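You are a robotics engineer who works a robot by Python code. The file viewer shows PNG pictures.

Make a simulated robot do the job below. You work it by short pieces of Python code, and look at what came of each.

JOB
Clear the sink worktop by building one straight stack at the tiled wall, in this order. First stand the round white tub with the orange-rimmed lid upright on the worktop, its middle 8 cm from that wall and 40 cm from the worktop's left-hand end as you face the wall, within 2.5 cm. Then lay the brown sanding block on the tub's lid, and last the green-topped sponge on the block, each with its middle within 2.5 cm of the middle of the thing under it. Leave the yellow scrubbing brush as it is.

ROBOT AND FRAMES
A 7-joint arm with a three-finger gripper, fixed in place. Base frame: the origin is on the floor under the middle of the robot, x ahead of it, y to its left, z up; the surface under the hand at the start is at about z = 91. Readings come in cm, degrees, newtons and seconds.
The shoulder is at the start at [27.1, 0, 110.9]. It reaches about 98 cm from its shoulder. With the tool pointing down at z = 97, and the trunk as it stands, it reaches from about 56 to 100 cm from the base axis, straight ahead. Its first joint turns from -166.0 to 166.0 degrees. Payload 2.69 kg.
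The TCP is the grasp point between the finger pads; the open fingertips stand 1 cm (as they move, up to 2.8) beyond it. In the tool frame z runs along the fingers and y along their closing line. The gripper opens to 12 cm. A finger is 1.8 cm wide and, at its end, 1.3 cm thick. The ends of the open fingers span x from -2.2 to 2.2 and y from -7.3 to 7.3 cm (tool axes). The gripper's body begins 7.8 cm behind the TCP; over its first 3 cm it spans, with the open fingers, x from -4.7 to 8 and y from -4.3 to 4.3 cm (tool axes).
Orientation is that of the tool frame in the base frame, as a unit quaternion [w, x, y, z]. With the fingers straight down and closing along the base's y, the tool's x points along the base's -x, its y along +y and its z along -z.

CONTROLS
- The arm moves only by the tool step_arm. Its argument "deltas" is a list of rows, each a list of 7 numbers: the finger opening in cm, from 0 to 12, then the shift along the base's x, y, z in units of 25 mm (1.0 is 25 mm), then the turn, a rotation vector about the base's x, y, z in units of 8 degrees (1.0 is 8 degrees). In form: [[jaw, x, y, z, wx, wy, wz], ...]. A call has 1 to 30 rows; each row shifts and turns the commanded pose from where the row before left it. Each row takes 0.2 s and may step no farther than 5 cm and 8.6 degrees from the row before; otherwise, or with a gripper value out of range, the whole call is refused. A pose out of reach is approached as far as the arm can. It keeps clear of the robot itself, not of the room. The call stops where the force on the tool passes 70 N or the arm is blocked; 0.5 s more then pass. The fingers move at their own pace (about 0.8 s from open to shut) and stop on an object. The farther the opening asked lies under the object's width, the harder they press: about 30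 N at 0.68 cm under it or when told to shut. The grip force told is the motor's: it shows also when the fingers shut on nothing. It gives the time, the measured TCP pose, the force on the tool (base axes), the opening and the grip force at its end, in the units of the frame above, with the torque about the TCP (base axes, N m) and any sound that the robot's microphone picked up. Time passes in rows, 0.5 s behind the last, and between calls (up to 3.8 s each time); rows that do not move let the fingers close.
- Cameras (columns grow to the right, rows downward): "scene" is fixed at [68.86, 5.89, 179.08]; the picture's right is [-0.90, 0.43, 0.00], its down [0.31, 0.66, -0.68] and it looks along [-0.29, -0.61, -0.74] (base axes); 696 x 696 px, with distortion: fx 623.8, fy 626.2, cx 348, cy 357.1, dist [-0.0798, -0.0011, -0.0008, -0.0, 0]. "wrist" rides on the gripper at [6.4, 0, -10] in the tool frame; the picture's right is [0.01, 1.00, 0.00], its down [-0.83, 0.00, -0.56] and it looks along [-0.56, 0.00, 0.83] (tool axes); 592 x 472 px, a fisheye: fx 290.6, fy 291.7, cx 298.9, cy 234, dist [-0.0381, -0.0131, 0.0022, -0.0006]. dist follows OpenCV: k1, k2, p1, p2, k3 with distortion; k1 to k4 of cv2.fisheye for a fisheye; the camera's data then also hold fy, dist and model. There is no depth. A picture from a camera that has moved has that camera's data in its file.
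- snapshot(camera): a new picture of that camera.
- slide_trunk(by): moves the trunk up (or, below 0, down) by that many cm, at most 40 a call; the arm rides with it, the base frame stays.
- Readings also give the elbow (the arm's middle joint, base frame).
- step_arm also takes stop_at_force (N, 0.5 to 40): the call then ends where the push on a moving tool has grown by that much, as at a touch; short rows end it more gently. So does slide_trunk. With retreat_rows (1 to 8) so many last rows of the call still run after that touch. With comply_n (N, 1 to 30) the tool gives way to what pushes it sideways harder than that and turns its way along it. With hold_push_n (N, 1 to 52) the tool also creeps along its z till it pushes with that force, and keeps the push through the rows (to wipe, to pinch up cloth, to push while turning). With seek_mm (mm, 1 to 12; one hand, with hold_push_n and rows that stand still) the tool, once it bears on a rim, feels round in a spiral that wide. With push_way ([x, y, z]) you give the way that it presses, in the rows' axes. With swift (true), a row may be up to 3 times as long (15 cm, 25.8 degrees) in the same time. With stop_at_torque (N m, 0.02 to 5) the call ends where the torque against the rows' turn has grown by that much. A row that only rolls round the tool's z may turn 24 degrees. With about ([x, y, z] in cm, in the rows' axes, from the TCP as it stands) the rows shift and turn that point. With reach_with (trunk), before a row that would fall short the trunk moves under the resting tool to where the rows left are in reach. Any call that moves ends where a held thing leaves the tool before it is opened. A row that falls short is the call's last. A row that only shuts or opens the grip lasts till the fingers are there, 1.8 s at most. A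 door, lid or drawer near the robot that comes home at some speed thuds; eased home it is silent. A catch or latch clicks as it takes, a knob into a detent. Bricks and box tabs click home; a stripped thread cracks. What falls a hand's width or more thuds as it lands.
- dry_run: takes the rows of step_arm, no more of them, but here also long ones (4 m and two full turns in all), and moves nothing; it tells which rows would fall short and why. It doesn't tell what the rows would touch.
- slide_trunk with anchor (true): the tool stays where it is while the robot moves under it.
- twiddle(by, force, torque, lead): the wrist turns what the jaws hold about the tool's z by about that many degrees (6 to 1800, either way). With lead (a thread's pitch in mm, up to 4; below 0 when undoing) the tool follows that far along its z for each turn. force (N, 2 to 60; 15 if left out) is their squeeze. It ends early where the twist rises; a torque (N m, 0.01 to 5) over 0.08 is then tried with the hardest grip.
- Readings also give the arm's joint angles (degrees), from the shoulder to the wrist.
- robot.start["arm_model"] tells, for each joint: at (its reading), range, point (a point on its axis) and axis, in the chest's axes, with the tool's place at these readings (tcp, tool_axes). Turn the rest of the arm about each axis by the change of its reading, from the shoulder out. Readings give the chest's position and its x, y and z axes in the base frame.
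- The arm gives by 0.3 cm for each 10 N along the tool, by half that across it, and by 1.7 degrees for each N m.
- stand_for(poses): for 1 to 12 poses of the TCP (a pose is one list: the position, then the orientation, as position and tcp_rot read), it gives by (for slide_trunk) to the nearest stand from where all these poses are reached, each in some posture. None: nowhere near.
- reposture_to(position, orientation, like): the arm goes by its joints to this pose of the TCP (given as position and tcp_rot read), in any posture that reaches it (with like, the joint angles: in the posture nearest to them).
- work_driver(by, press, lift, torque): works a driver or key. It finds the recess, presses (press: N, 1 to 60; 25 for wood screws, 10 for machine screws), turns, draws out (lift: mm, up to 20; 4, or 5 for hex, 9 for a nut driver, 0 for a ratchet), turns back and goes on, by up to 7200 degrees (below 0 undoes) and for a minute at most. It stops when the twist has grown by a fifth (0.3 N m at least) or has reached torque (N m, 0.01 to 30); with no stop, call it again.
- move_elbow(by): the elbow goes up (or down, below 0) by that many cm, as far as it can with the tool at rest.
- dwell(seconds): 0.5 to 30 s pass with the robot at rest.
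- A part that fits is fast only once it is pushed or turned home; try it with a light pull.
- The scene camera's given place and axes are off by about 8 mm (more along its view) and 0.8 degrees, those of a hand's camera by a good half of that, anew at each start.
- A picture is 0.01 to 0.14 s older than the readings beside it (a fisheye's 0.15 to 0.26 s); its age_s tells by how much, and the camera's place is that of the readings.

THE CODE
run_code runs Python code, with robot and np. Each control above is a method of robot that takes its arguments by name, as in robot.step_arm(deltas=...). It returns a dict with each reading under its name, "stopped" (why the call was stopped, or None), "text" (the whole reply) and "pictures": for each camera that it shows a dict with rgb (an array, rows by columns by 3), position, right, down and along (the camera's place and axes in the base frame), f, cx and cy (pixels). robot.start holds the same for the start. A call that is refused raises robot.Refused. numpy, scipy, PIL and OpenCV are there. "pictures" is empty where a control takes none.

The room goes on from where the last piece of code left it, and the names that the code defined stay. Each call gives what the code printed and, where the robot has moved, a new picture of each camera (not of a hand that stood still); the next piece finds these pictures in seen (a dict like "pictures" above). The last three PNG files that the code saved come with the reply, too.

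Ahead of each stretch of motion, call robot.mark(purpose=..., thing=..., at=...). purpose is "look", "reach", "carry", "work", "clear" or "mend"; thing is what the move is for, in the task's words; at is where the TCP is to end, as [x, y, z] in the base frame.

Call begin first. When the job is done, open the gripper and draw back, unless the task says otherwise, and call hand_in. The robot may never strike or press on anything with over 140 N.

Request:
begin()

```text
The code runs in /workdir/runs/start0.
t: 0.0
position: [17.81, -49.4, 124.0]
tcp_rot: [-0.001, -0.001, 1.0, 0.0]
contact_force: [-0.2, -0.2, 0.2]
torque: [-0.03, 0.0, 0.02]
opening: 11.99
gripper_force: 0.0
joint angles: [95.7, 17.3, -6.8, 78.6, 2.0, 84.2, -102.5]
elbow: [25.0, -15.3, 147.36]
trunk travel left (down, up): [-40.6, 18.0]
chest position: [27.15, 0.0, 110.78]
chest axes: [[1.0, 0.0004, -0.0005], [-0.0004, 1.0, 0.0007], [0.0005, -0.0007, 1.0]]
at 0 s; pictures: scene, wrist
```

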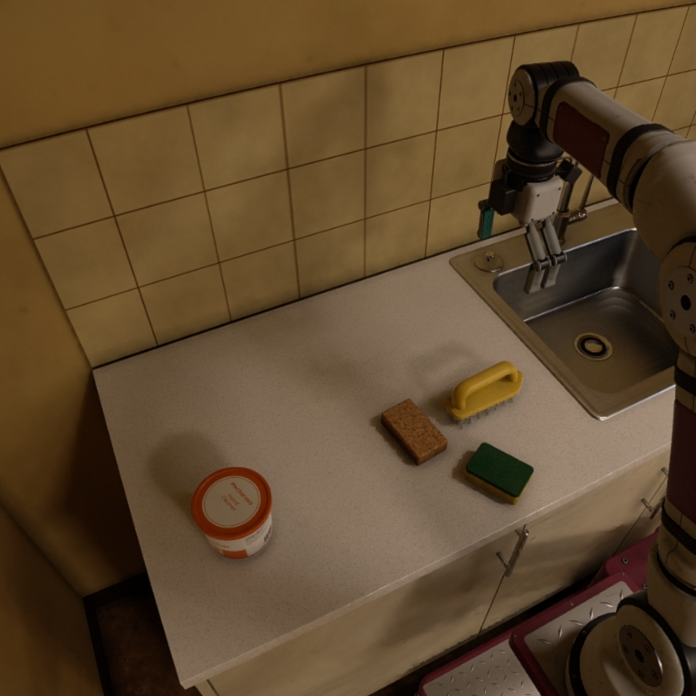

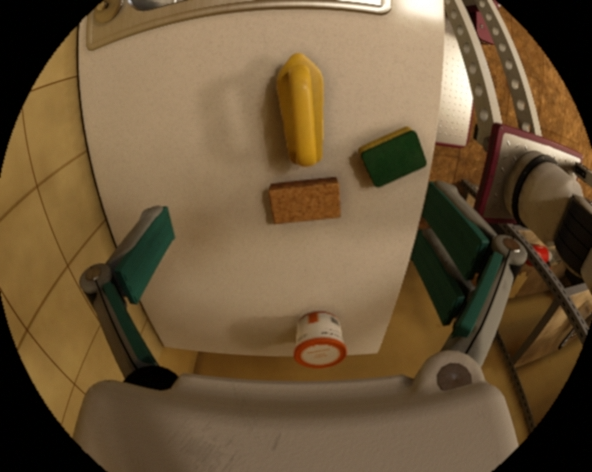

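```python
import cv2, PIL.Image as I
s=robot.start
print({k:v for k,v in s.items() if k not in('pictures',)})
for c,p in s['pictures'].items():
    print(c,{k:v for k,v in p.items() if k!='rgb'})
def crop(p,x0,y0,x1,y1,k,name,gain=1.0):
    a=p['rgb'][y0:y1,x0:x1].astype(float)
    a=np.clip(a*gain,0,255).astype(np.uint8)
    a=cv2.resize(a,None,fx=k,fy=k,interpolation=cv2.INTER_CUBIC)
    I.fromarray(a).save(name)
S0=s['pictures']['scene'];W0=s['pictures']['wrist']
crop(S0,0,0,696,696,2,'a.png',1.5)
crop(W0,0,0,592,472,2,'b.png',1.3)
```

```text
{'stopped': None, 'text': 't: 0.0\nposition: [17.81, -49.4, 124.0]\ntcp_rot: [-0.001, -0.001, 1.0, 0.0]\ncontact_force: [-0.2, -0.2, 0.2]\ntorque: [-0.03, 0.0, 0.02]\nopening: 11.99\ngripper_force: 0.0\njoint angles: [95.7, 17.3, -6.8, 78.6, 2.0, 84.2, -102.5]\nelbow: [25.0, -15.3, 147.36]\ntrunk travel left (down, up): [-40.6, 18.0]\nchest position: [27.15, 0.0, 110.78]\nchest axes: [[1.0, 0.0004, -0.0005], [-0.0004, 1.0, 0.0007], [0.0005, -0.0007, 1.0]]', 't': 0.0, 'position': [17.81, -49.4, 124.0], 'tcp_rot': [-0.001, -0.001, 1.0, 0.0], 'contact_force': [-0.2, -0.2, 0.2], 'torque': [-0.03, 0.0, 0.02], 'opening': 11.99, 'gripper_force': 0.0, 'joint angles': [95.7, 17.3, -6.8, 78.6, 2.0, 84.2, -102.5], 'elbow': [25.0, -15.3, 147.36], 'trunk travel left (down, up)': [-40.6, 18.0], 'chest position': [27.15, 0.0, 110.78], 'chest axes': [[1.0, 0.0004, -0.0005], [-0.0004, 1.0, 0.0007], [0.0005, -0.0007, 1.0]], 'arm_model': {'at': [95.74, 17.29, -6.8, 78.6, 2.02, 84.22, -102.46], 'range': [[-164.0, 164.0], [-84.0, 118.0], [-147.0, 147.0], [2.0, 147.0], [-164.0, 164.0], [-115.0, 115.0], [-172.0, 172.0]], 'point': [[-0.04, 0.06, -15.65], [-0.05, 0.07, 0.14], [-0.41, -3.4, 11.37], [-2.05, -15.09, 36.45], [-4.39, -26.31, 39.17], [-9.46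, -49.29, 36.81], [-9.46, -49.3, 29.81]], 'axis': [[0.0005, -0.0007, -1.0], [0.995, -0.1001, 0.0005], [-0.0302, -0.2952, 0.955], [0.9767, -0.2119, -0.0346], [-0.2144, -0.9716, -0.1001], [0.9765, -0.2155, 0.0005], [0.0003, -0.0007, -1.0]], 'slides': [False, False, False, False, False, False, False], 'tcp': [-9.45, -49.31, 13.27], 'tool_axes': [[-1.0, -0.0002, -0.0003], [-0.0002, 1.0, -0.0007], [0.0003, -0.0007, -1.0]]}}
scene {'position': array([ 68.86,   5.89, 179.08]), 'right': array([-0.9042,  0.4272,  0.    ]), 'down': array([ 0.3141,  0.6647, -0.6779]), 'along': array([-0.2896, -0.6129, -0.7352]), 'f': 623.8, 'cx': 348.0, 'cy': 357.1, 'fy': 626.2, 'dist': array([-0.0798, -0.0011, -0.0008, -0.    ,  0.    ]), 'model': 'radial', 'age_s': 0.033}
wrist {'position': array([ 11.25, -49.52, 133.71]), 'right': array([-0.0063,  1.    ,  0.0014]), 'down': array([0.8318, 0.0045, 0.5549]), 'along': array([ 0.5549,  0.0047, -0.832 ]), 'f': 290.6, 'cx': 298.9, 'cy': 234.0, 'fy': 291.7, 'dist': array([-0.0381, -0.0131,  0.0022, -0.0006]), 'model': 'fisheye', 'age_s': 0.196}
at 0 s; pictures: a.png, b.png
```

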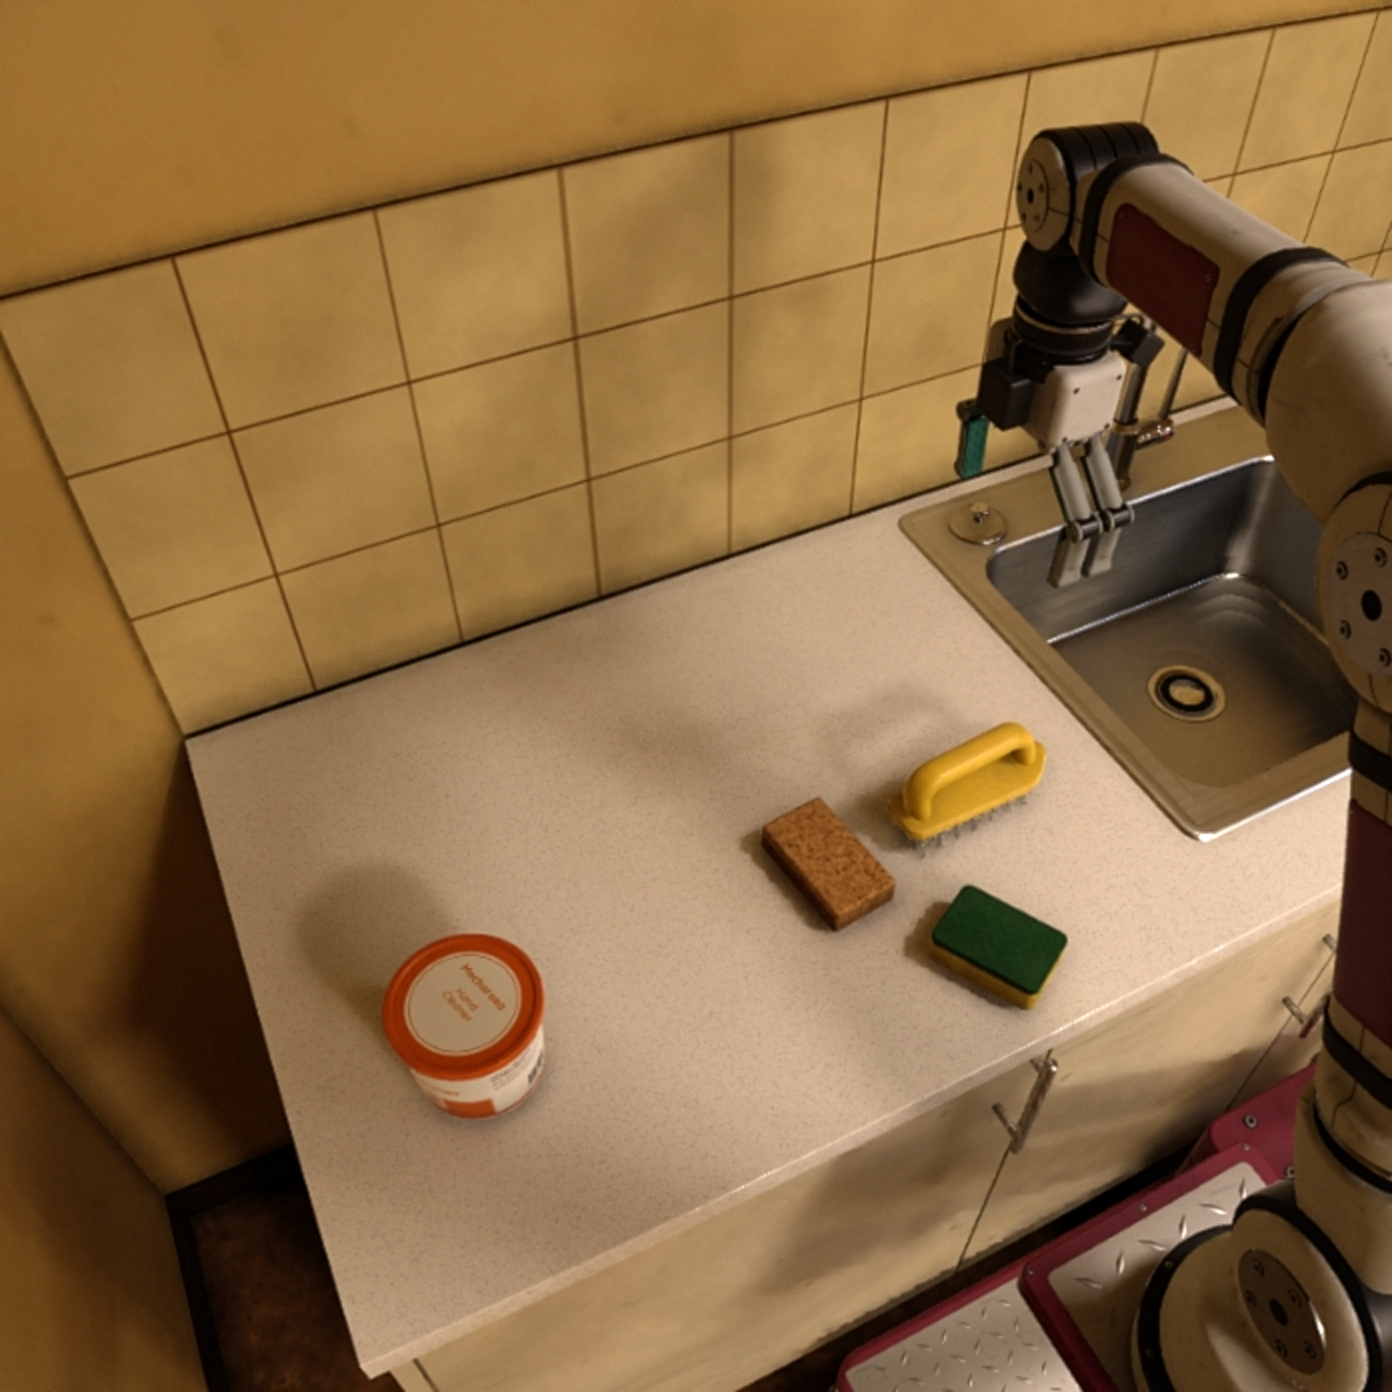

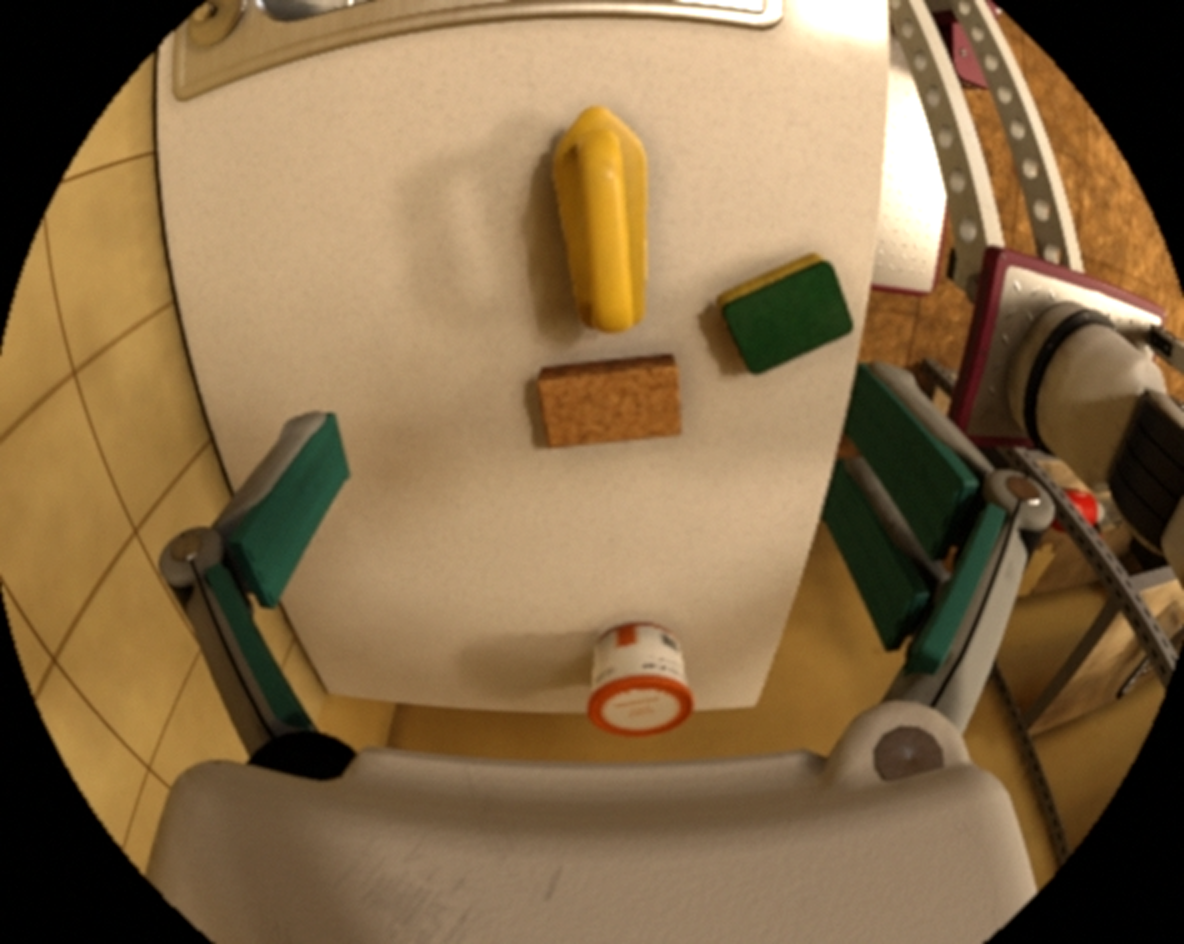

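```python
from scipy.spatial.transform import Rotation as Rot
from scipy.optimize import least_squares
def Kof(p): return np.array([[p['f'],0,p['cx']],[0,p['fy'],p['cy']],[0,0,1.]])
def Rof(p):
    M=np.array([p['right'],p['down'],p['along']]).T
    u,_,vt=np.linalg.svd(M); return u@vt
def ray(p,uv):
    uv=np.array(uv,float).reshape(-1,1,2)
    if p['model']=='fisheye':
        n=cv2.fisheye.undistortPoints(uv,Kof(p),np.array(p['dist'],float))
    else:
        n=cv2.undistortPoints(uv,Kof(p),np.array(p['dist'],float))
    n=n.reshape(-1,2); d=np.c_[n,np.ones(len(n))]@Rof(p).T
    return d/np.linalg.norm(d,axis=1)[:,None]
def onz(p,uv,z):
    d=ray(p,uv); t=(z-p['position'][2])/d[:,2]; return p['position']+d*t[:,None]
def proj(p,X):
    X=(np.array(X,float).reshape(-1,3)-p['position'])@Rof(p)
    if p['model']=='fisheye':
        r=np.hypot(X[:,0],X[:,1]); th=np.arctan2(r,X[:,2]); k=p['dist']
        td=th*(1+k[0]*th**2+k[1]*th**4+k[2]*th**6+k[3]*th**8)
        return np.c_[p['f']*td*X[:,0]/r+p['cx'],p['fy']*td*X[:,1]/r+p['cy']]
    return cv2.projectPoints(X,np.zeros(3),np.zeros(3),Kof(p),np.array(p['dist'],float))[0].reshape(-1,2)
def tri(obs):
    A=np.zeros((3,3));b=np.zeros(3);L=[]
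    for p,uv in obs:
        d=ray(p,uv)[0];M=np.eye(3)-np.outer(d,d);A+=M;b+=M@p['position'];L.append((M,p['position']))
    X=np.linalg.solve(A,b); return X,[round(float(np.linalg.norm(M@(X-o))),2) for M,o in L]
def zoom(p,x0,y0,x1,y1,k,name=None,gain=1.4,step=10,pts=None):
    a=np.clip(p['rgb'][y0:y1,x0:x1].astype(float)*gain,0,255).astype(np.uint8)
    a=cv2.resize(a,None,fx=k,fy=k,interpolation=cv2.INTER_CUBIC).copy()
    for x in range((x0//step+1)*step,x1,step):
        X=int((x-x0+.5)*k); cv2.line(a,(X,0),(X,8),(0,255,255),1); cv2.putText(a,str(x),(X-12,20),0,0.38,(0,255,255),1)
    for y in range((y0//step+1)*step,y1,step):
        Y=int((y-y0+.5)*k); cv2.line(a,(0,Y),(8,Y),(0,255,255),1); cv2.putText(a,str(y),(10,Y+4),0,0.38,(0,255,255),1)
    for x in range((x0//step+1)*step,x1,step):
        for y in range((y0//step+1)*step,y1,step):
            cv2.circle(a,(int((x-x0+.5)*k),int((y-y0+.5)*k)),1,(0,255,255),-1)
    if pts is not None:
        for u,v in pts: cv2.circle(a,(int(round((u-x0+.5)*k)),int(round((v-y0+.5)*k))),2,(0,0,255),-1)
    if name: I.fromarray(a).save(name)
    return a
np.set_printoptions(precision=2,suppress=True,linewidth=150)
zoom(S0,180,455,290,570,8,'a.png')
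zoom(S0,370,350,545,515,6,'b.png')
zoom(W0,255,115,440,235,6,'c.png',1.2)
for n,a,b in [('backleft',(93,369.5),(163.5,346)),('frontleft',(181,682),(378,352.5)),('sinkbl',(449.5,261),(89,49))]:
    print(n,tri([(S0,a),(W0,b)]),onz(S0,a,91),onz(W0,b,91))
```

```text
backleft (array([ 79.94, -88.38,  89.75]), [1.14, 1.14]) [[ 79.63 -85.44  91.  ]] [[ 79.32 -88.77  91.  ]]
frontleft (array([ 79.87, -25.69,  89.73]), [1.14, 1.14]) [[ 79.13 -24.2   91.  ]] [[ 79.   -27.08  91.  ]]
sinkbl (array([  1.93, -83.79,  92.32]), [0.65, 0.65]) [[  1.05 -84.25  91.  ]] [[  1.71 -85.74  91.  ]]
at 0 s; pictures: a.png, b.png, c.png
```

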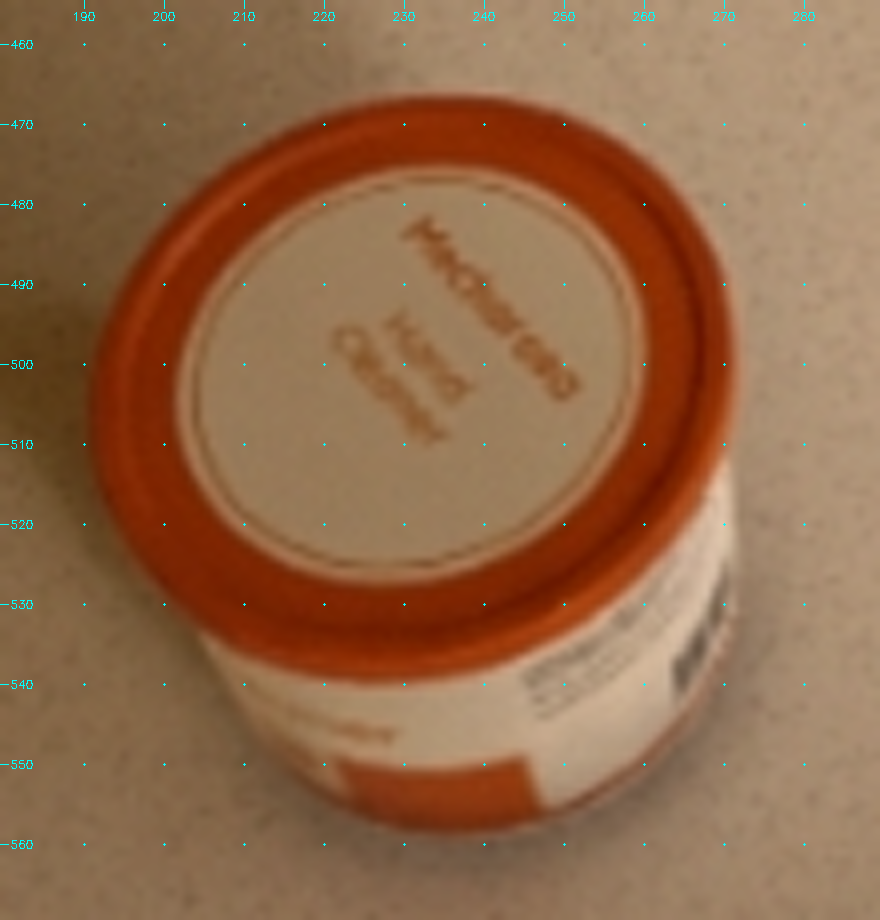

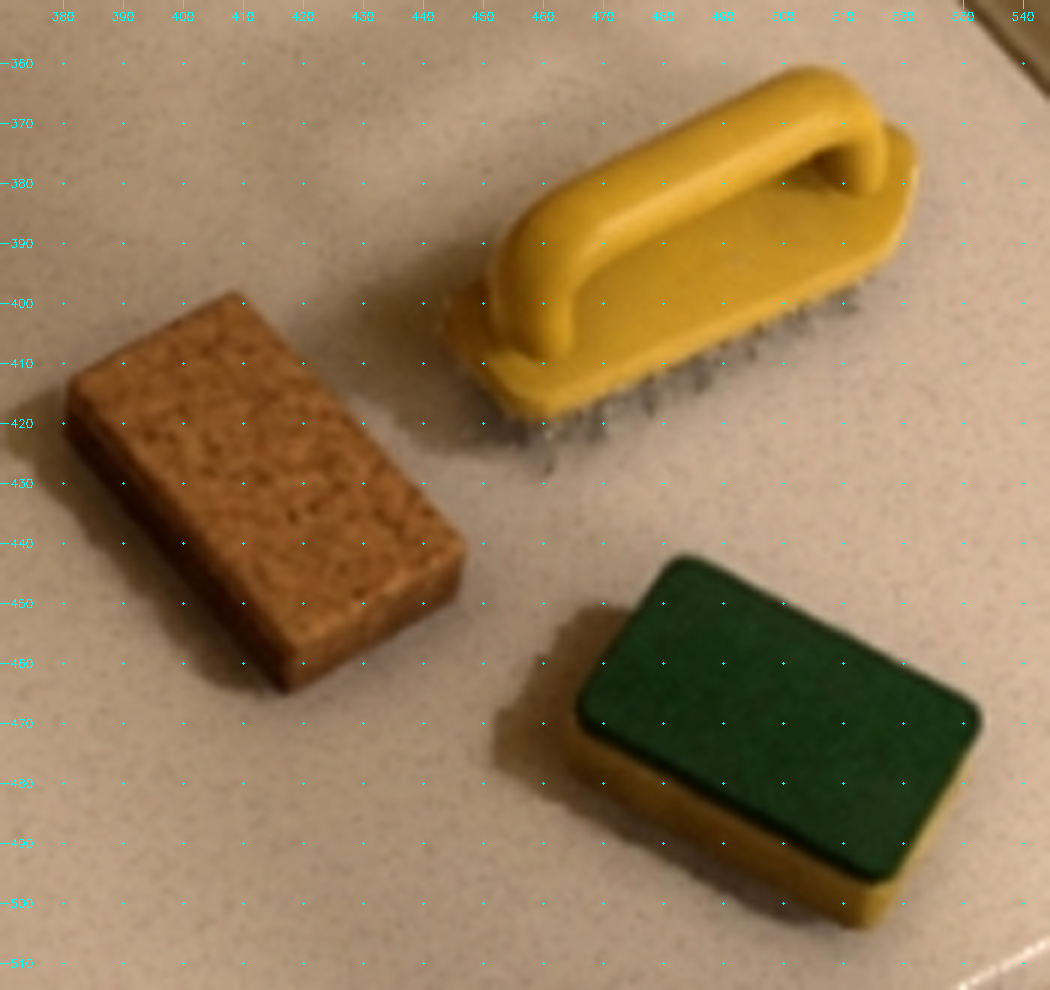

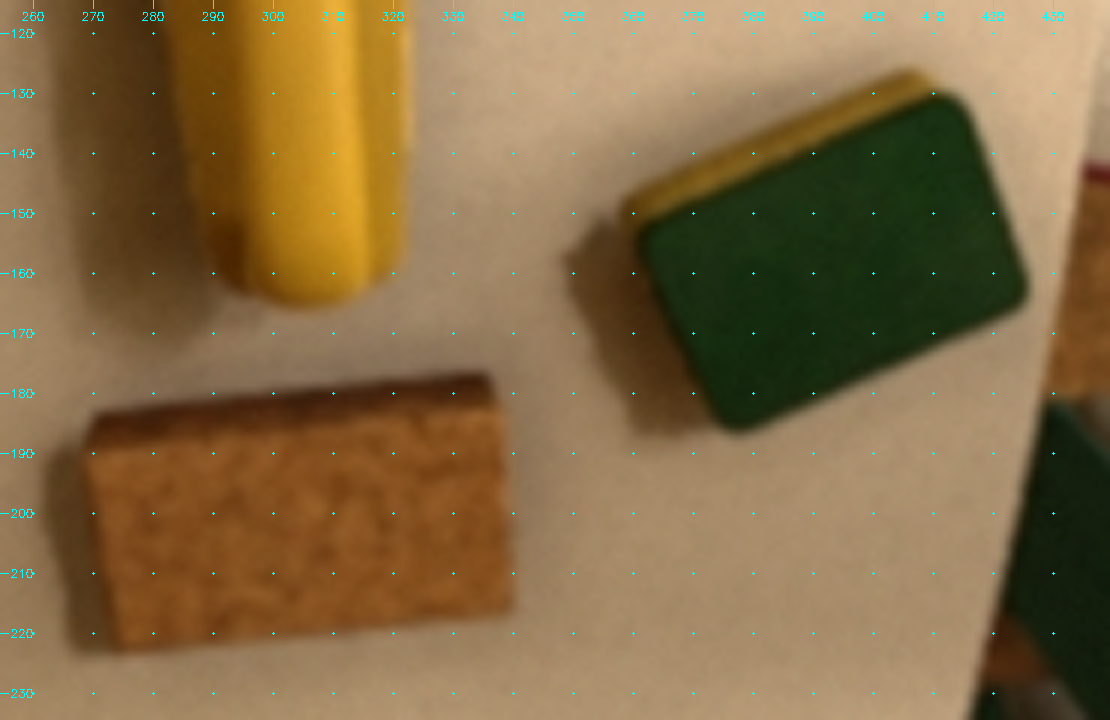

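```python
zoom(W0,130,290,400,385,5,'a.png',1.3)
zoom(W0,0,0,200,400,3,'b.png',1.3,20)
zoom(S0,20,200,320,400,4,'c.png',1.8,20)
```

```text
at 0 s; pictures: a.png, b.png, c.png
```

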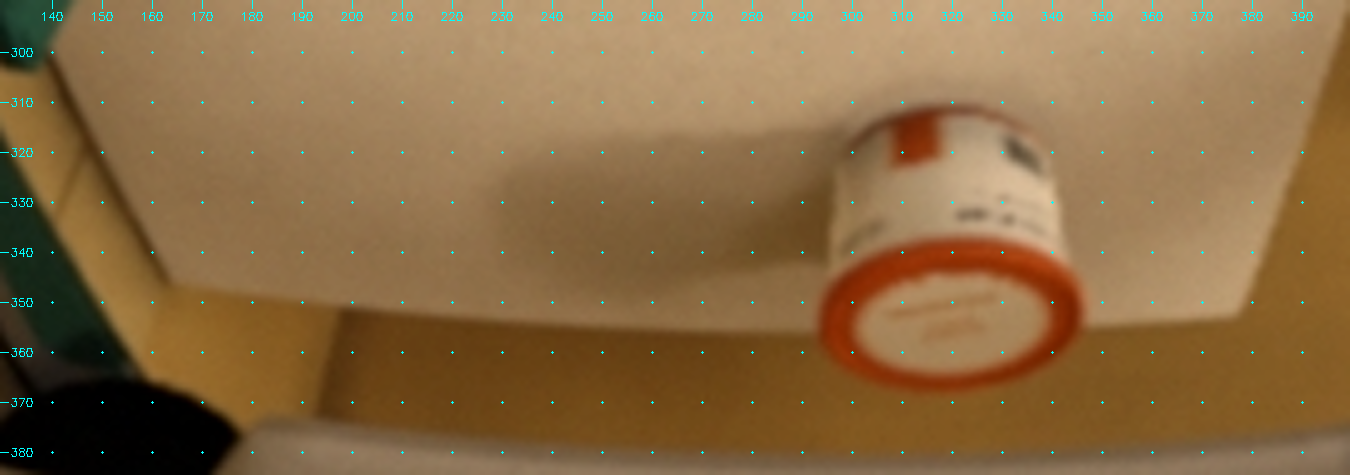

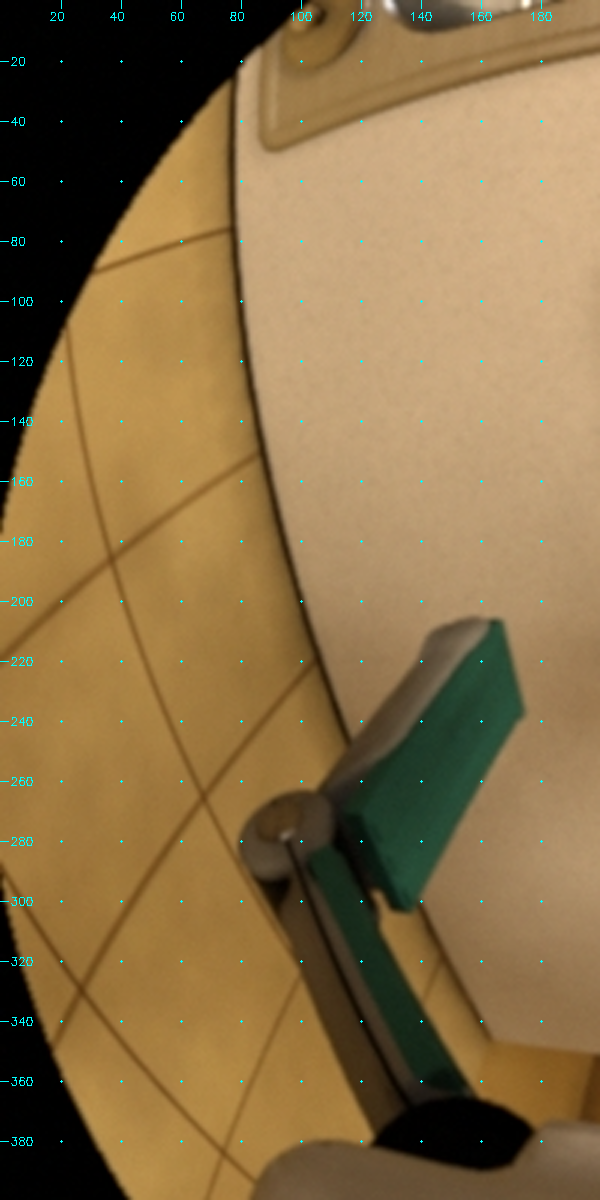

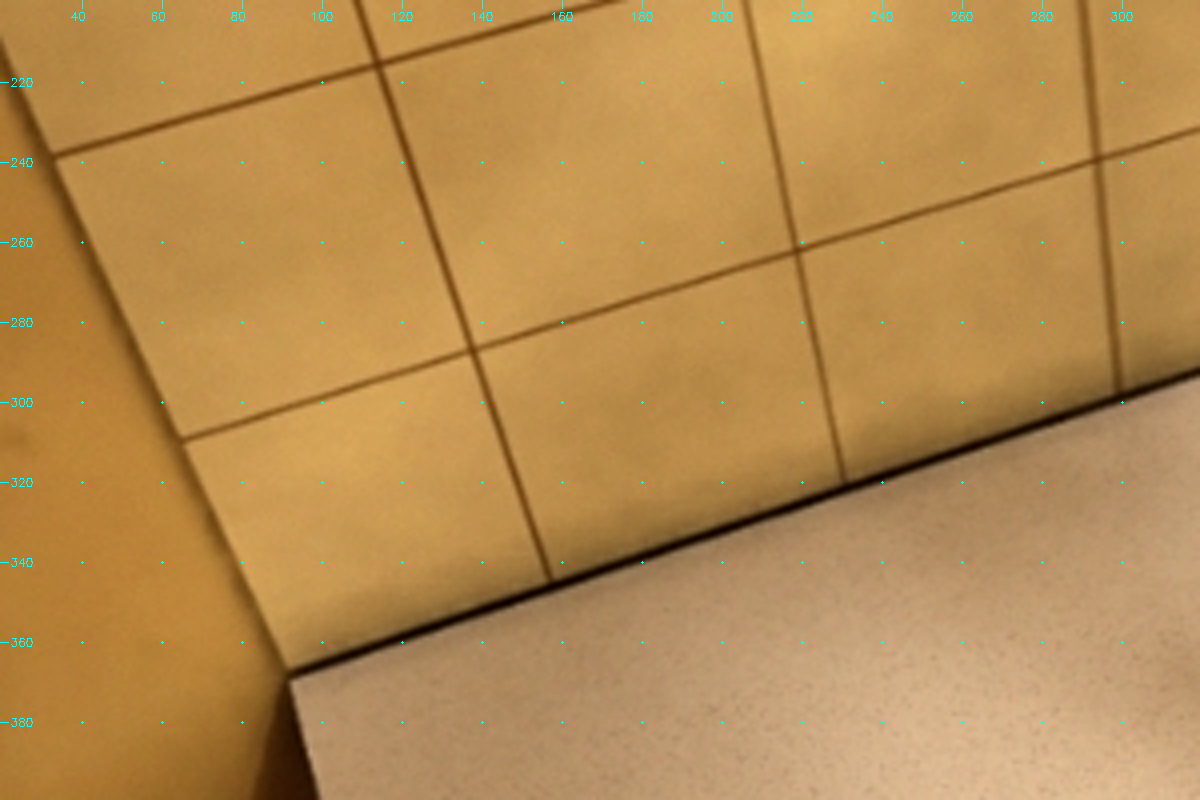

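```python
def toolR(q): return Rot.from_quat([q[1],q[2],q[3],q[0]]).as_matrix()
def corr(p,c):
    # c: 3 shift (cam axes, cm), 3 rot (cam axes, deg)
    R=Rof(p); R2=R@Rot.from_rotvec(np.radians(c[3:6])).as_matrix()
    q=dict(p); q['position']=p['position']+R@np.array(c[:3]); q['right'],q['down'],q['along']=R2.T
    return q
# params
P0=dict(sc=np.zeros(6),wc=np.zeros(6),wt=np.array([79.5,-87.,91.,0.,61.5]),tile=np.array([11.,15.,13.,15.,0.]))
def W(P,a,b,h=0):
    # a: along wall from left end, b: out from back edge, h above worktop
    x,y,z,yaw,D=P['wt'];c,s_=np.cos(np.radians(yaw)),np.sin(np.radians(yaw))
    return np.array([x-a*c-b*s_,y-a*s_+b*c,z+h])
def T(P,i,j):
    a0,pa,h0,ph,off=P['tile']; return W(P,a0+i*pa,off,h0+j*ph)
pts_obs=[]
def add(p,cam,uv,fn,sig=0.7): pts_obs.append((p,cam,np.array(uv,float),fn,sig))
for (i,j),uv in {(0,0):(137.7,287),(1,0):(219,262),(2,0):(294,239),(0,1):(114,215.5),(1,1):(204.5,190.7),(2,1):(287.7,168.5),(3,1):(365.2,148.7),(4,1):(436.2,130.7),(3,0):(364.7,218.5),(4,0):(430.2,199.7)}.items():
    add(S0,'sc',uv,lambda P,i=i,j=j:T(P,i,j))
for (i,j),uv in {(3,0):(37,186),(2,0):(67.7,265.5),(2,1):(26.5,330),(1,1):(74.5,384)}.items():
    add(W0,'wc',uv,lambda P,i=i,j=j:T(P,i,j))
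add(S0,'sc',(92,369.3),lambda P:W(P,0,0));add(W0,'wc',(164,346.3),lambda P:W(P,0,0))
add(S0,'sc',(180.5,682),lambda P:W(P,0,P['wt'][4]),1.5);add(W0,'wc',(377.7,352.5),lambda P:W(P,0,P['wt'][4]))
free={'b0':((380.5,412.5),(273,223.5)),'b1':((408.5,397.7),(268.5,189.5)),'b2':((447.3,439.7),(338.5,182.5)),'b3':((418,456),(340.3,216.7)),
 'lid':((230.8,501.2),(320.2,354.3)),'spc':((499.3,469),(393.7,158.5))}
for n,(a,b) in free.items():
    P0[n]=tri([(S0,a),(W0,b)])[0]; print(n,tri([(S0,a),(W0,b)]))
    add(S0,'sc',a,lambda P,n=n:P[n]);add(W0,'wc',b,lambda P,n=n:P[n])
line_obs=[]; extra=[]
def pack(P): return np.concatenate([P[k] for k in P])
def unpack(x,P):
    o={};i=0
    for k in P: o[k]=x[i:i+len(P[k])];i+=len(P[k])
    return o
def resid(P):
    r=[P['sc']/np.array([.6,.6,1.0,.6,.6,.6]),P['wc']/np.array([.35,.35,.5,.35,.35,.35]),[(P['wt'][2]-91)/0.6],[P['tile'][4]/0.7]]
    cache={}
    def C(p,cam):
        if id(p) not in cache: cache[id(p)]=corr(p,P[cam])
        return cache[id(p)]
    for p,cam,uv,fn,sig in pts_obs: r.append((proj(C(p,cam),fn(P))[0]-uv)/sig)
    for p,cam,uvs,fn,sig in line_obs:
        q=C(p,cam);A,B=fn(P);n=np.cross(A-q['position'],B-q['position']);n/=np.linalg.norm(n)
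        r.append(ray(q,uvs)@n*p['f']/sig)
    for f in extra: r.append(f(P,C))
    return np.concatenate(r)
def fit(P):
    s=least_squares(lambda x:resid(unpack(x,P)),pack(P),loss='soft_l1')
    sd=unpack(np.sqrt(np.diag(np.linalg.pinv(s.jac.T@s.jac))),P)
    Q=unpack(s.x,P)
    for k in Q: print(k,Q[k],'+-',sd[k])
    print('rms',np.sqrt(np.mean(s.fun**2)),np.abs(s.fun).max())
    return Q
P=fit(P0)
zoom(S0,465,140,600,305,6,'a.png',1.8)
```

```text
b0 (array([ 35.71, -52.75,  92.95]), [0.99, 0.99])
b1 (array([ 29.68, -53.35,  92.94]), [0.83, 0.83])
b2 (array([ 28.35, -42.58,  92.91]), [0.9, 0.9])
b3 (array([ 34.39, -41.87,  92.97]), [0.89, 0.89])
lid (array([ 65.1 , -43.73,  98.77]), [0.97, 0.97])
spc (array([ 23.91, -34.04,  92.73]), [1.1, 1.1])
sc [-0.38 -0.2   0.79  0.34 -0.4   0.75] +- [0.59 0.54 1.16 0.28 0.27 0.31]
wc [ 0.15  0.02 -0.31 -0.04  0.26 -0.15] +- [0.38 0.33 0.53 0.24 0.31 0.31]
wt [ 80.43 -88.59  90.62   0.37  62.4 ] +- [0.9  0.83 0.6  0.39 0.81]
tile [13.18 15.33 15.52 15.32 -0.12] +- [0.22 0.19 0.34 0.22 0.34]
b0 [ 36.23 -53.14  93.21] +- [0.47 0.46 0.56]
b1 [ 30.18 -53.76  93.13] +- [0.44 0.45 0.56]
b2 [ 28.83 -42.98  93.22] +- [0.43 0.44 0.55]
b3 [ 34.85 -42.25  93.33] +- [0.45 0.45 0.54]
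lid [ 65.42 -43.98  99.45] +- [0.67 0.51 0.52]
spc [ 24.38 -34.49  93.1 ] +- [0.42 0.46 0.55]
rms 0.4133887267771065 1.2438089245606052
at 0 s; pictures: a.png
```

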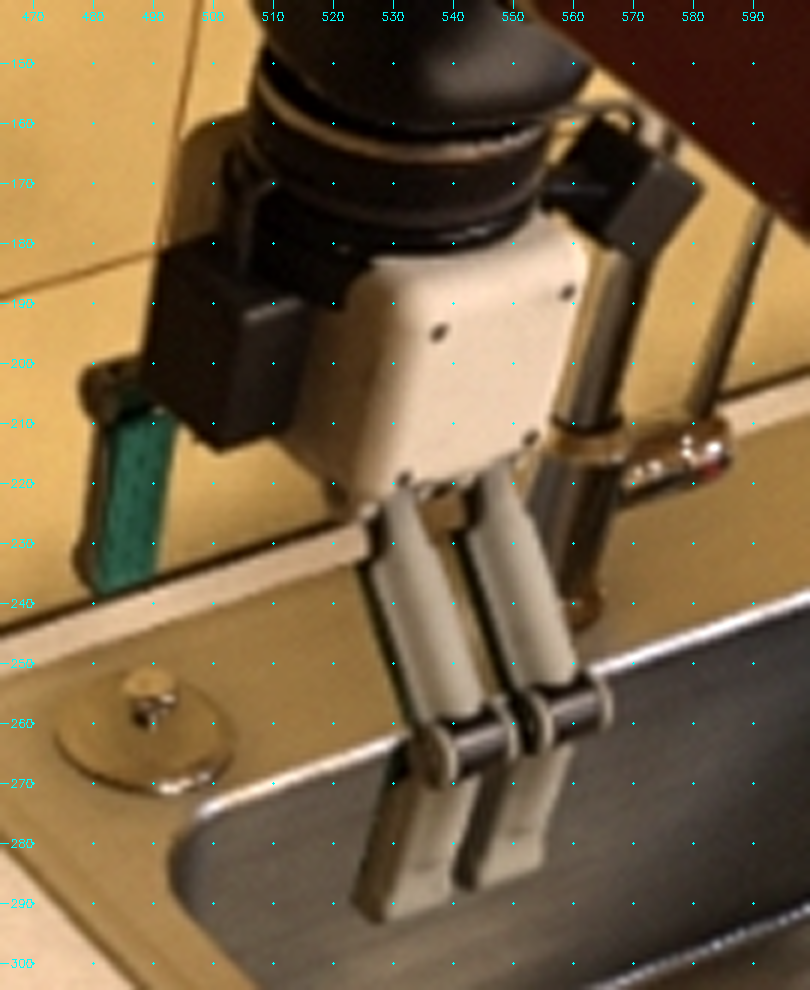

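```python
def toolpt(r,t): return np.array(r['position'])+np.array(t,float)@toolR(r['tcp_rot']).T
tp=[(-.9,-6,1),(.9,-6,1),(-2.2,6,1),(-.4,6,1),(.4,6,1),(2.2,6,1),(-2.2,7.3,1),(2.2,7.3,1)]
Sc=corr(S0,P['sc']);Wc=corr(W0,P['wc'])
a=proj(Sc,toolpt(s,tp));b=proj(Wc,toolpt(s,tp));print(a,proj(S0,toolpt(s,tp)),b,proj(W0,toolpt(s,tp)))
zoom(S0,465,195,580,305,8,'a.png',1.8,pts=a)
zoom(W0,120,165,470,320,4,'b.png',1.6,pts=b)
```

```text
[[481.68 236.12]
 [491.64 232.93]
 [523.32 285.88]
 [533.88 282.08]
 [538.53 280.41]
 [548.86 276.69]
 [529.11 291.52]
 [554.78 282.16]] [[475.24 233.88]
 [485.18 230.86]
 [515.41 283.74]
 [525.94 280.13]
 [530.57 278.54]
 [540.87 275.  ]
 [521.01 289.4 ]
 [546.6  280.49]] [[174.11 238.02]
 [166.2  205.83]
 [411.65 260.03]
 [419.85 230.84]
 [423.51 216.57]
 [431.52 181.64]
 [433.08 259.46]
 [455.09 183.66]] [[175.52 239.08]
 [167.31 206.13]
 [417.88 260.78]
 [426.46 231.09]
 [430.28 216.55]
 [438.59 180.95]
 [439.37 260.1 ]
 [462.14 183.02]]
at 0 s; pictures: a.png, b.png
```

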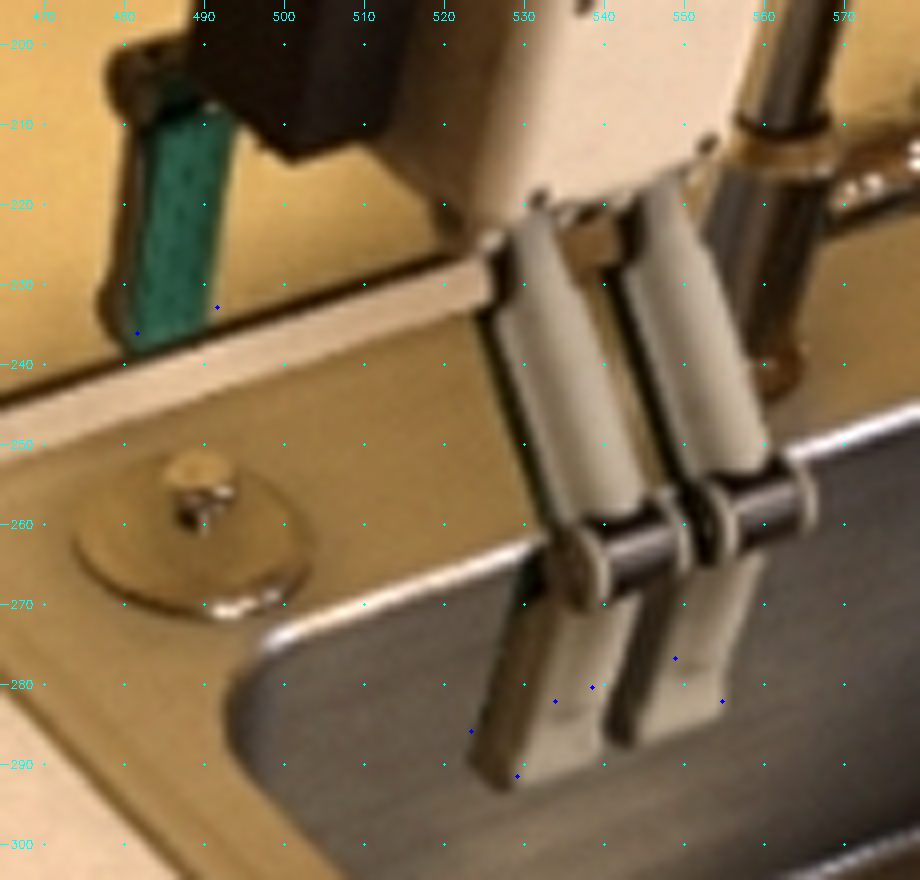

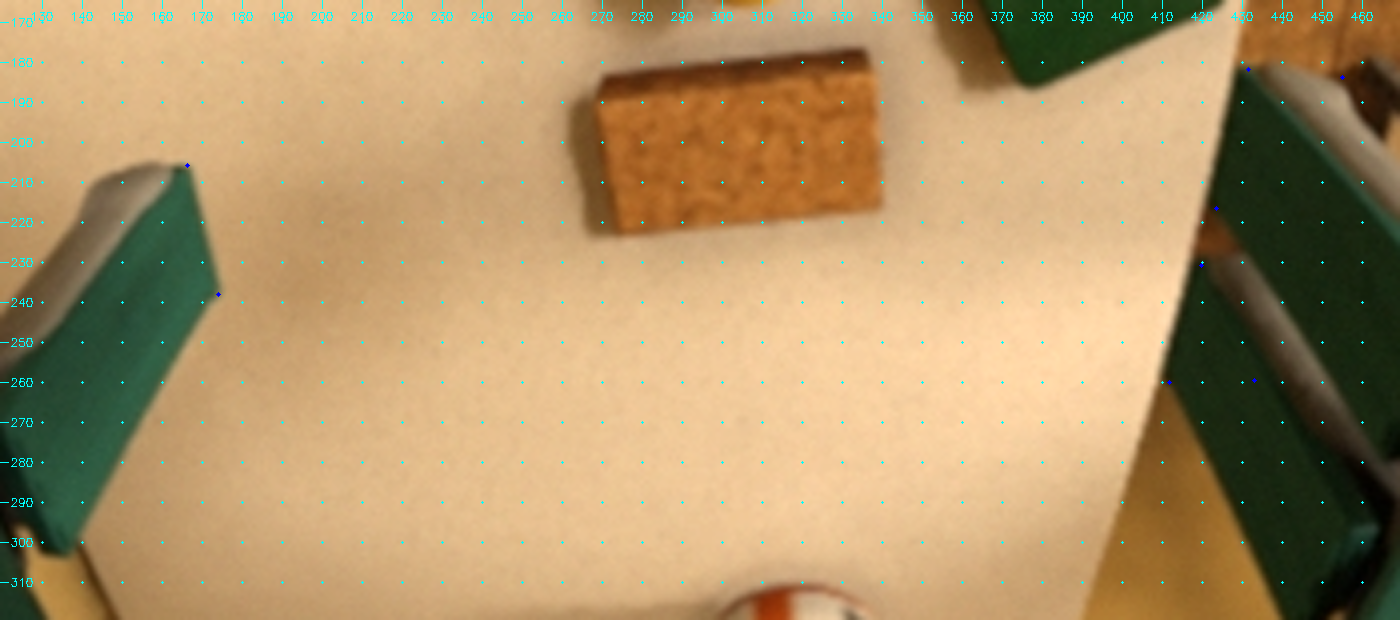

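```python
from scipy.ndimage import map_coordinates, gaussian_filter
for t,uv in [((-.9,-6,1),(480.8,239.5)),((.9,-6,1),(490.3,236.5)),((-2.2,6,1),(523,289.3))]:
    add(S0,'sc',uv,lambda P,t=t:toolpt(s,t),1.0)
for t,uv in [((-.9,-6,1),(175,237.7)),((.9,-6,1),(167,206)),((2.2,6,1),(430.5,181.5))]:
    add(W0,'wc',uv,lambda P,t=t:toolpt(s,t),2.0)
def edge_pts(p,q,X,kind='grad',w=3,chan=None,minv=3):
    g=p['rgb'].astype(float); g=g.mean(2) if chan is None else g@np.array(chan,float)
    g=gaussian_filter(g,0.6)
    uv=proj(q,X);t=np.gradient(uv,axis=0);t/=np.linalg.norm(t,axis=1)[:,None];n=np.c_[-t[:,1],t[:,0]]
    ss=np.arange(-w,w+.01,.1);out=[]
    for u,nn,tt in zip(uv,n,t):
        pr=np.mean([map_coordinates(g,[u[1]+ss*nn[1]+k*tt[1],u[0]+ss*nn[0]+k*tt[0]],order=1) for k in(-1,0,1)],0)
        pr=gaussian_filter(pr,5,mode='nearest')
        d=np.gradient(pr)*10
        v={'grad':np.abs(d),'pos':d,'neg':-d,'dark':pr.max()-pr}[kind]
        i=np.argmax(v)
        if 2<i<len(ss)-3 and v[i]>minv: out.append(u+ss[i]*nn)
    return np.array(out)
P=fit(P)
Sc=corr(S0,P['sc']);Wc=corr(W0,P['wc']);D=P['wt'][4]
back=lambda P:(W(P,0,0),W(P,80,0)); left=lambda P:(W(P,0,0),W(P,0,60)); front=lambda P:(W(P,0,P['wt'][4]),W(P,80,P['wt'][4]))
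E={}
E['sb']=edge_pts(S0,Sc,[W(P,a,0) for a in np.linspace(2,76,14)],'pos')
E['sl']=edge_pts(S0,Sc,[W(P,0,b) for b in np.linspace(2,60,12)])
E['wb']=edge_pts(W0,Wc,[W(P,a,0) for a in list(np.linspace(3,17,3))+list(np.linspace(40,78,10))],'pos')
E['wl']=edge_pts(W0,Wc,[W(P,0,b) for b in list(np.linspace(8,36,7))+[56,60]])
E['wf']=edge_pts(W0,Wc,[W(P,a,D) for a in np.linspace(3,54,12)])
for k,v in E.items(): print(k,onz(Sc if k[0]=='s' else Wc,v,P['wt'][2])[:,:2].T)
```

```text
sc [-0.29 -0.88  1.    0.21 -0.34  0.7 ] +- [0.45 0.42 0.81 0.26 0.23 0.23]
wc [ 0.2   0.04 -0.47 -0.02  0.05 -0.13] +- [0.09 0.08 0.12 0.22 0.24 0.25]
wt [ 80.03 -88.67  90.9    0.36  62.17] +- [0.62 0.53 0.44 0.32 0.6 ]
tile [13.14 15.27 15.59 15.29 -0.01] +- [0.19 0.14 0.3  0.17 0.32]
b0 [ 35.95 -53.24  93.66] +- [0.23 0.19 0.36]
b1 [ 29.94 -53.84  93.61] +- [0.19 0.18 0.36]
b2 [ 28.59 -43.13  93.71] +- [0.18 0.17 0.34]
b3 [ 34.58 -42.42  93.79] +- [0.22 0.19 0.34]
lid [ 65.04 -44.2   99.78] +- [0.45 0.27 0.35]
spc [ 24.18 -34.7   93.58] +- [0.19 0.22 0.36]
rms 0.4466520674358492 1.4726042120565965
sb [[ 78.02  72.34  66.65  60.96  55.27  49.58  43.89  38.2   32.5   26.81  21.12  15.43   9.73   4.05]
 [-88.51 -88.57 -88.58 -88.67 -88.71 -88.74 -88.81 -88.84 -88.91 -88.94 -88.98 -89.04 -89.08 -89.08]]
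sl [[ 80.07  80.04  80.02  80.    79.96  79.94  79.92  79.89  79.88  79.85  79.82  79.79]
 [-86.67 -81.4  -76.13 -70.86 -65.58 -60.31 -55.04 -49.77 -44.5  -39.23 -33.96 -28.69]]
wb [[ 77.    69.97  62.99  40.01  35.79  31.58  27.36  23.14  18.92  14.7   10.49   6.27   2.07]
 [-88.64 -88.65 -88.7  -88.86 -88.85 -88.91 -88.94 -88.97 -88.97 -89.02 -89.02 -89.08 -89.05]]
wl [[ 80.15  80.17  80.09  80.    79.97  79.99  79.85  79.73  79.7 ]
 [-80.73 -76.07 -71.37 -66.69 -62.02 -57.35 -52.67 -32.66 -28.65]]
wf [[ 76.57  71.92  67.28  62.67  58.05  53.43  48.81  44.19  39.56  34.92  30.28  25.64]
 [-26.62 -26.67 -26.73 -26.72 -26.72 -26.72 -26.72 -26.7  -26.71 -26.72 -26.71 -26.78]]
at 0 s; pictures: none, as the robot has not moved
```

```python
line_obs[:]=[(S0,'sc',E['sb'],back,.5),(S0,'sc',E['sl'],left,.5),(W0,'wc',E['wb'],back,.5),(W0,'wc',E['wl'],left,.5),(W0,'wc',E['wf'],front,.5)]
P=fit(P)
Sc=corr(S0,P['sc']);Wc=corr(W0,P['wc']);z0=P['wt'][2]
def circ(c,r,z,n=48): a=np.linspace(0,2*np.pi,n,endpoint=False); return np.c_[c[0]+r*np.cos(a),c[1]+r*np.sin(a),np.full(n,z)]
c=P['lid']
for uv,z in [((190.5,505),c[2]),((271.7,497),c[2]),((236,466.3),c[2]+.2),((226,540),c[2]-.7),((237,558.7),z0),((260,549),z0),((215,550.5),z0)]:
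    print(uv,np.linalg.norm(onz(Sc,uv,z)[0,:2]-c[:2]))
for uv,z in [((293,355),c[2]),((346.3,352),c[2]),((320,310),z0)]:
    print(uv,np.linalg.norm(onz(Wc,uv,z)[0,:2]-c[:2]))
X=np.r_[circ(c,5.8,c[2]+.2),circ(c,5.8,c[2]-.7),circ(c,5.,z0)]
zoom(S0,180,455,290,570,8,'a.png',pts=proj(Sc,X))
zoom(W0,280,295,360,380,10,'b.png',pts=proj(Wc,X))
print('sponge',onz(Sc,[(483,440),(535,467.5),(516,499),(463.5,469)],P['spc'][2]))
print('brush',tri([(Sc,(458,414)),(Wc,(321,159))]),onz(Sc,[(443,402),(458,416),(522,373)],94.5))
```

```text
sc [-0.28 -1.06  0.89  0.1  -0.37  0.78] +- [0.39 0.31 0.77 0.18 0.19 0.21]
wc [ 0.17  0.02 -0.49 -0.14  0.16 -0.08] +- [0.08 0.06 0.13 0.1  0.2  0.22]
wt [ 80.16 -88.52  91.     0.23  62.02] +- [0.58 0.46 0.35 0.26 0.53]
tile [13.26 15.27 15.46 15.31 -0.25] +- [0.15 0.13 0.22 0.16 0.2 ]
b0 [ 36.03 -53.19  93.68] +- [0.21 0.18 0.34]
b1 [ 30.01 -53.79  93.62] +- [0.17 0.16 0.34]
b2 [ 28.67 -43.07  93.72] +- [0.15 0.15 0.32]
b3 [ 34.66 -42.36  93.81] +- [0.2  0.17 0.32]
lid [ 65.13 -44.17  99.88] +- [0.42 0.26 0.3 ]
spc [ 24.26 -34.63  93.59] +- [0.17 0.2  0.34]
rms 0.3931366470397524 1.7619884124422467
(190.5, 505) 5.807377958130463
(271.7, 497) 5.9004836392526006
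(236, 466.3) 5.7856998579146275
(226, 540) 5.696959184175223
(237, 558.7) 4.674937150565427
(260, 549) 4.623734040563112
(215, 550.5) 4.793945676508817
(293, 355) 5.877270919016447
(346.3, 352) 5.687204933559943
(320, 310) 4.826424974536367
sponge [[ 23.33 -40.47  93.59]
 [ 18.81 -32.18  93.59]
 [ 24.94 -28.84  93.59]
 [ 29.3  -37.13  93.59]]
brush (array([ 24.67, -46.09,  94.77]), [0.17, 0.17]) [[ 25.55 -49.77  94.5 ]
 [ 24.85 -46.04  94.5 ]
 [  9.23 -49.11  94.5 ]]
at 0 s; pictures: a.png, b.png
```

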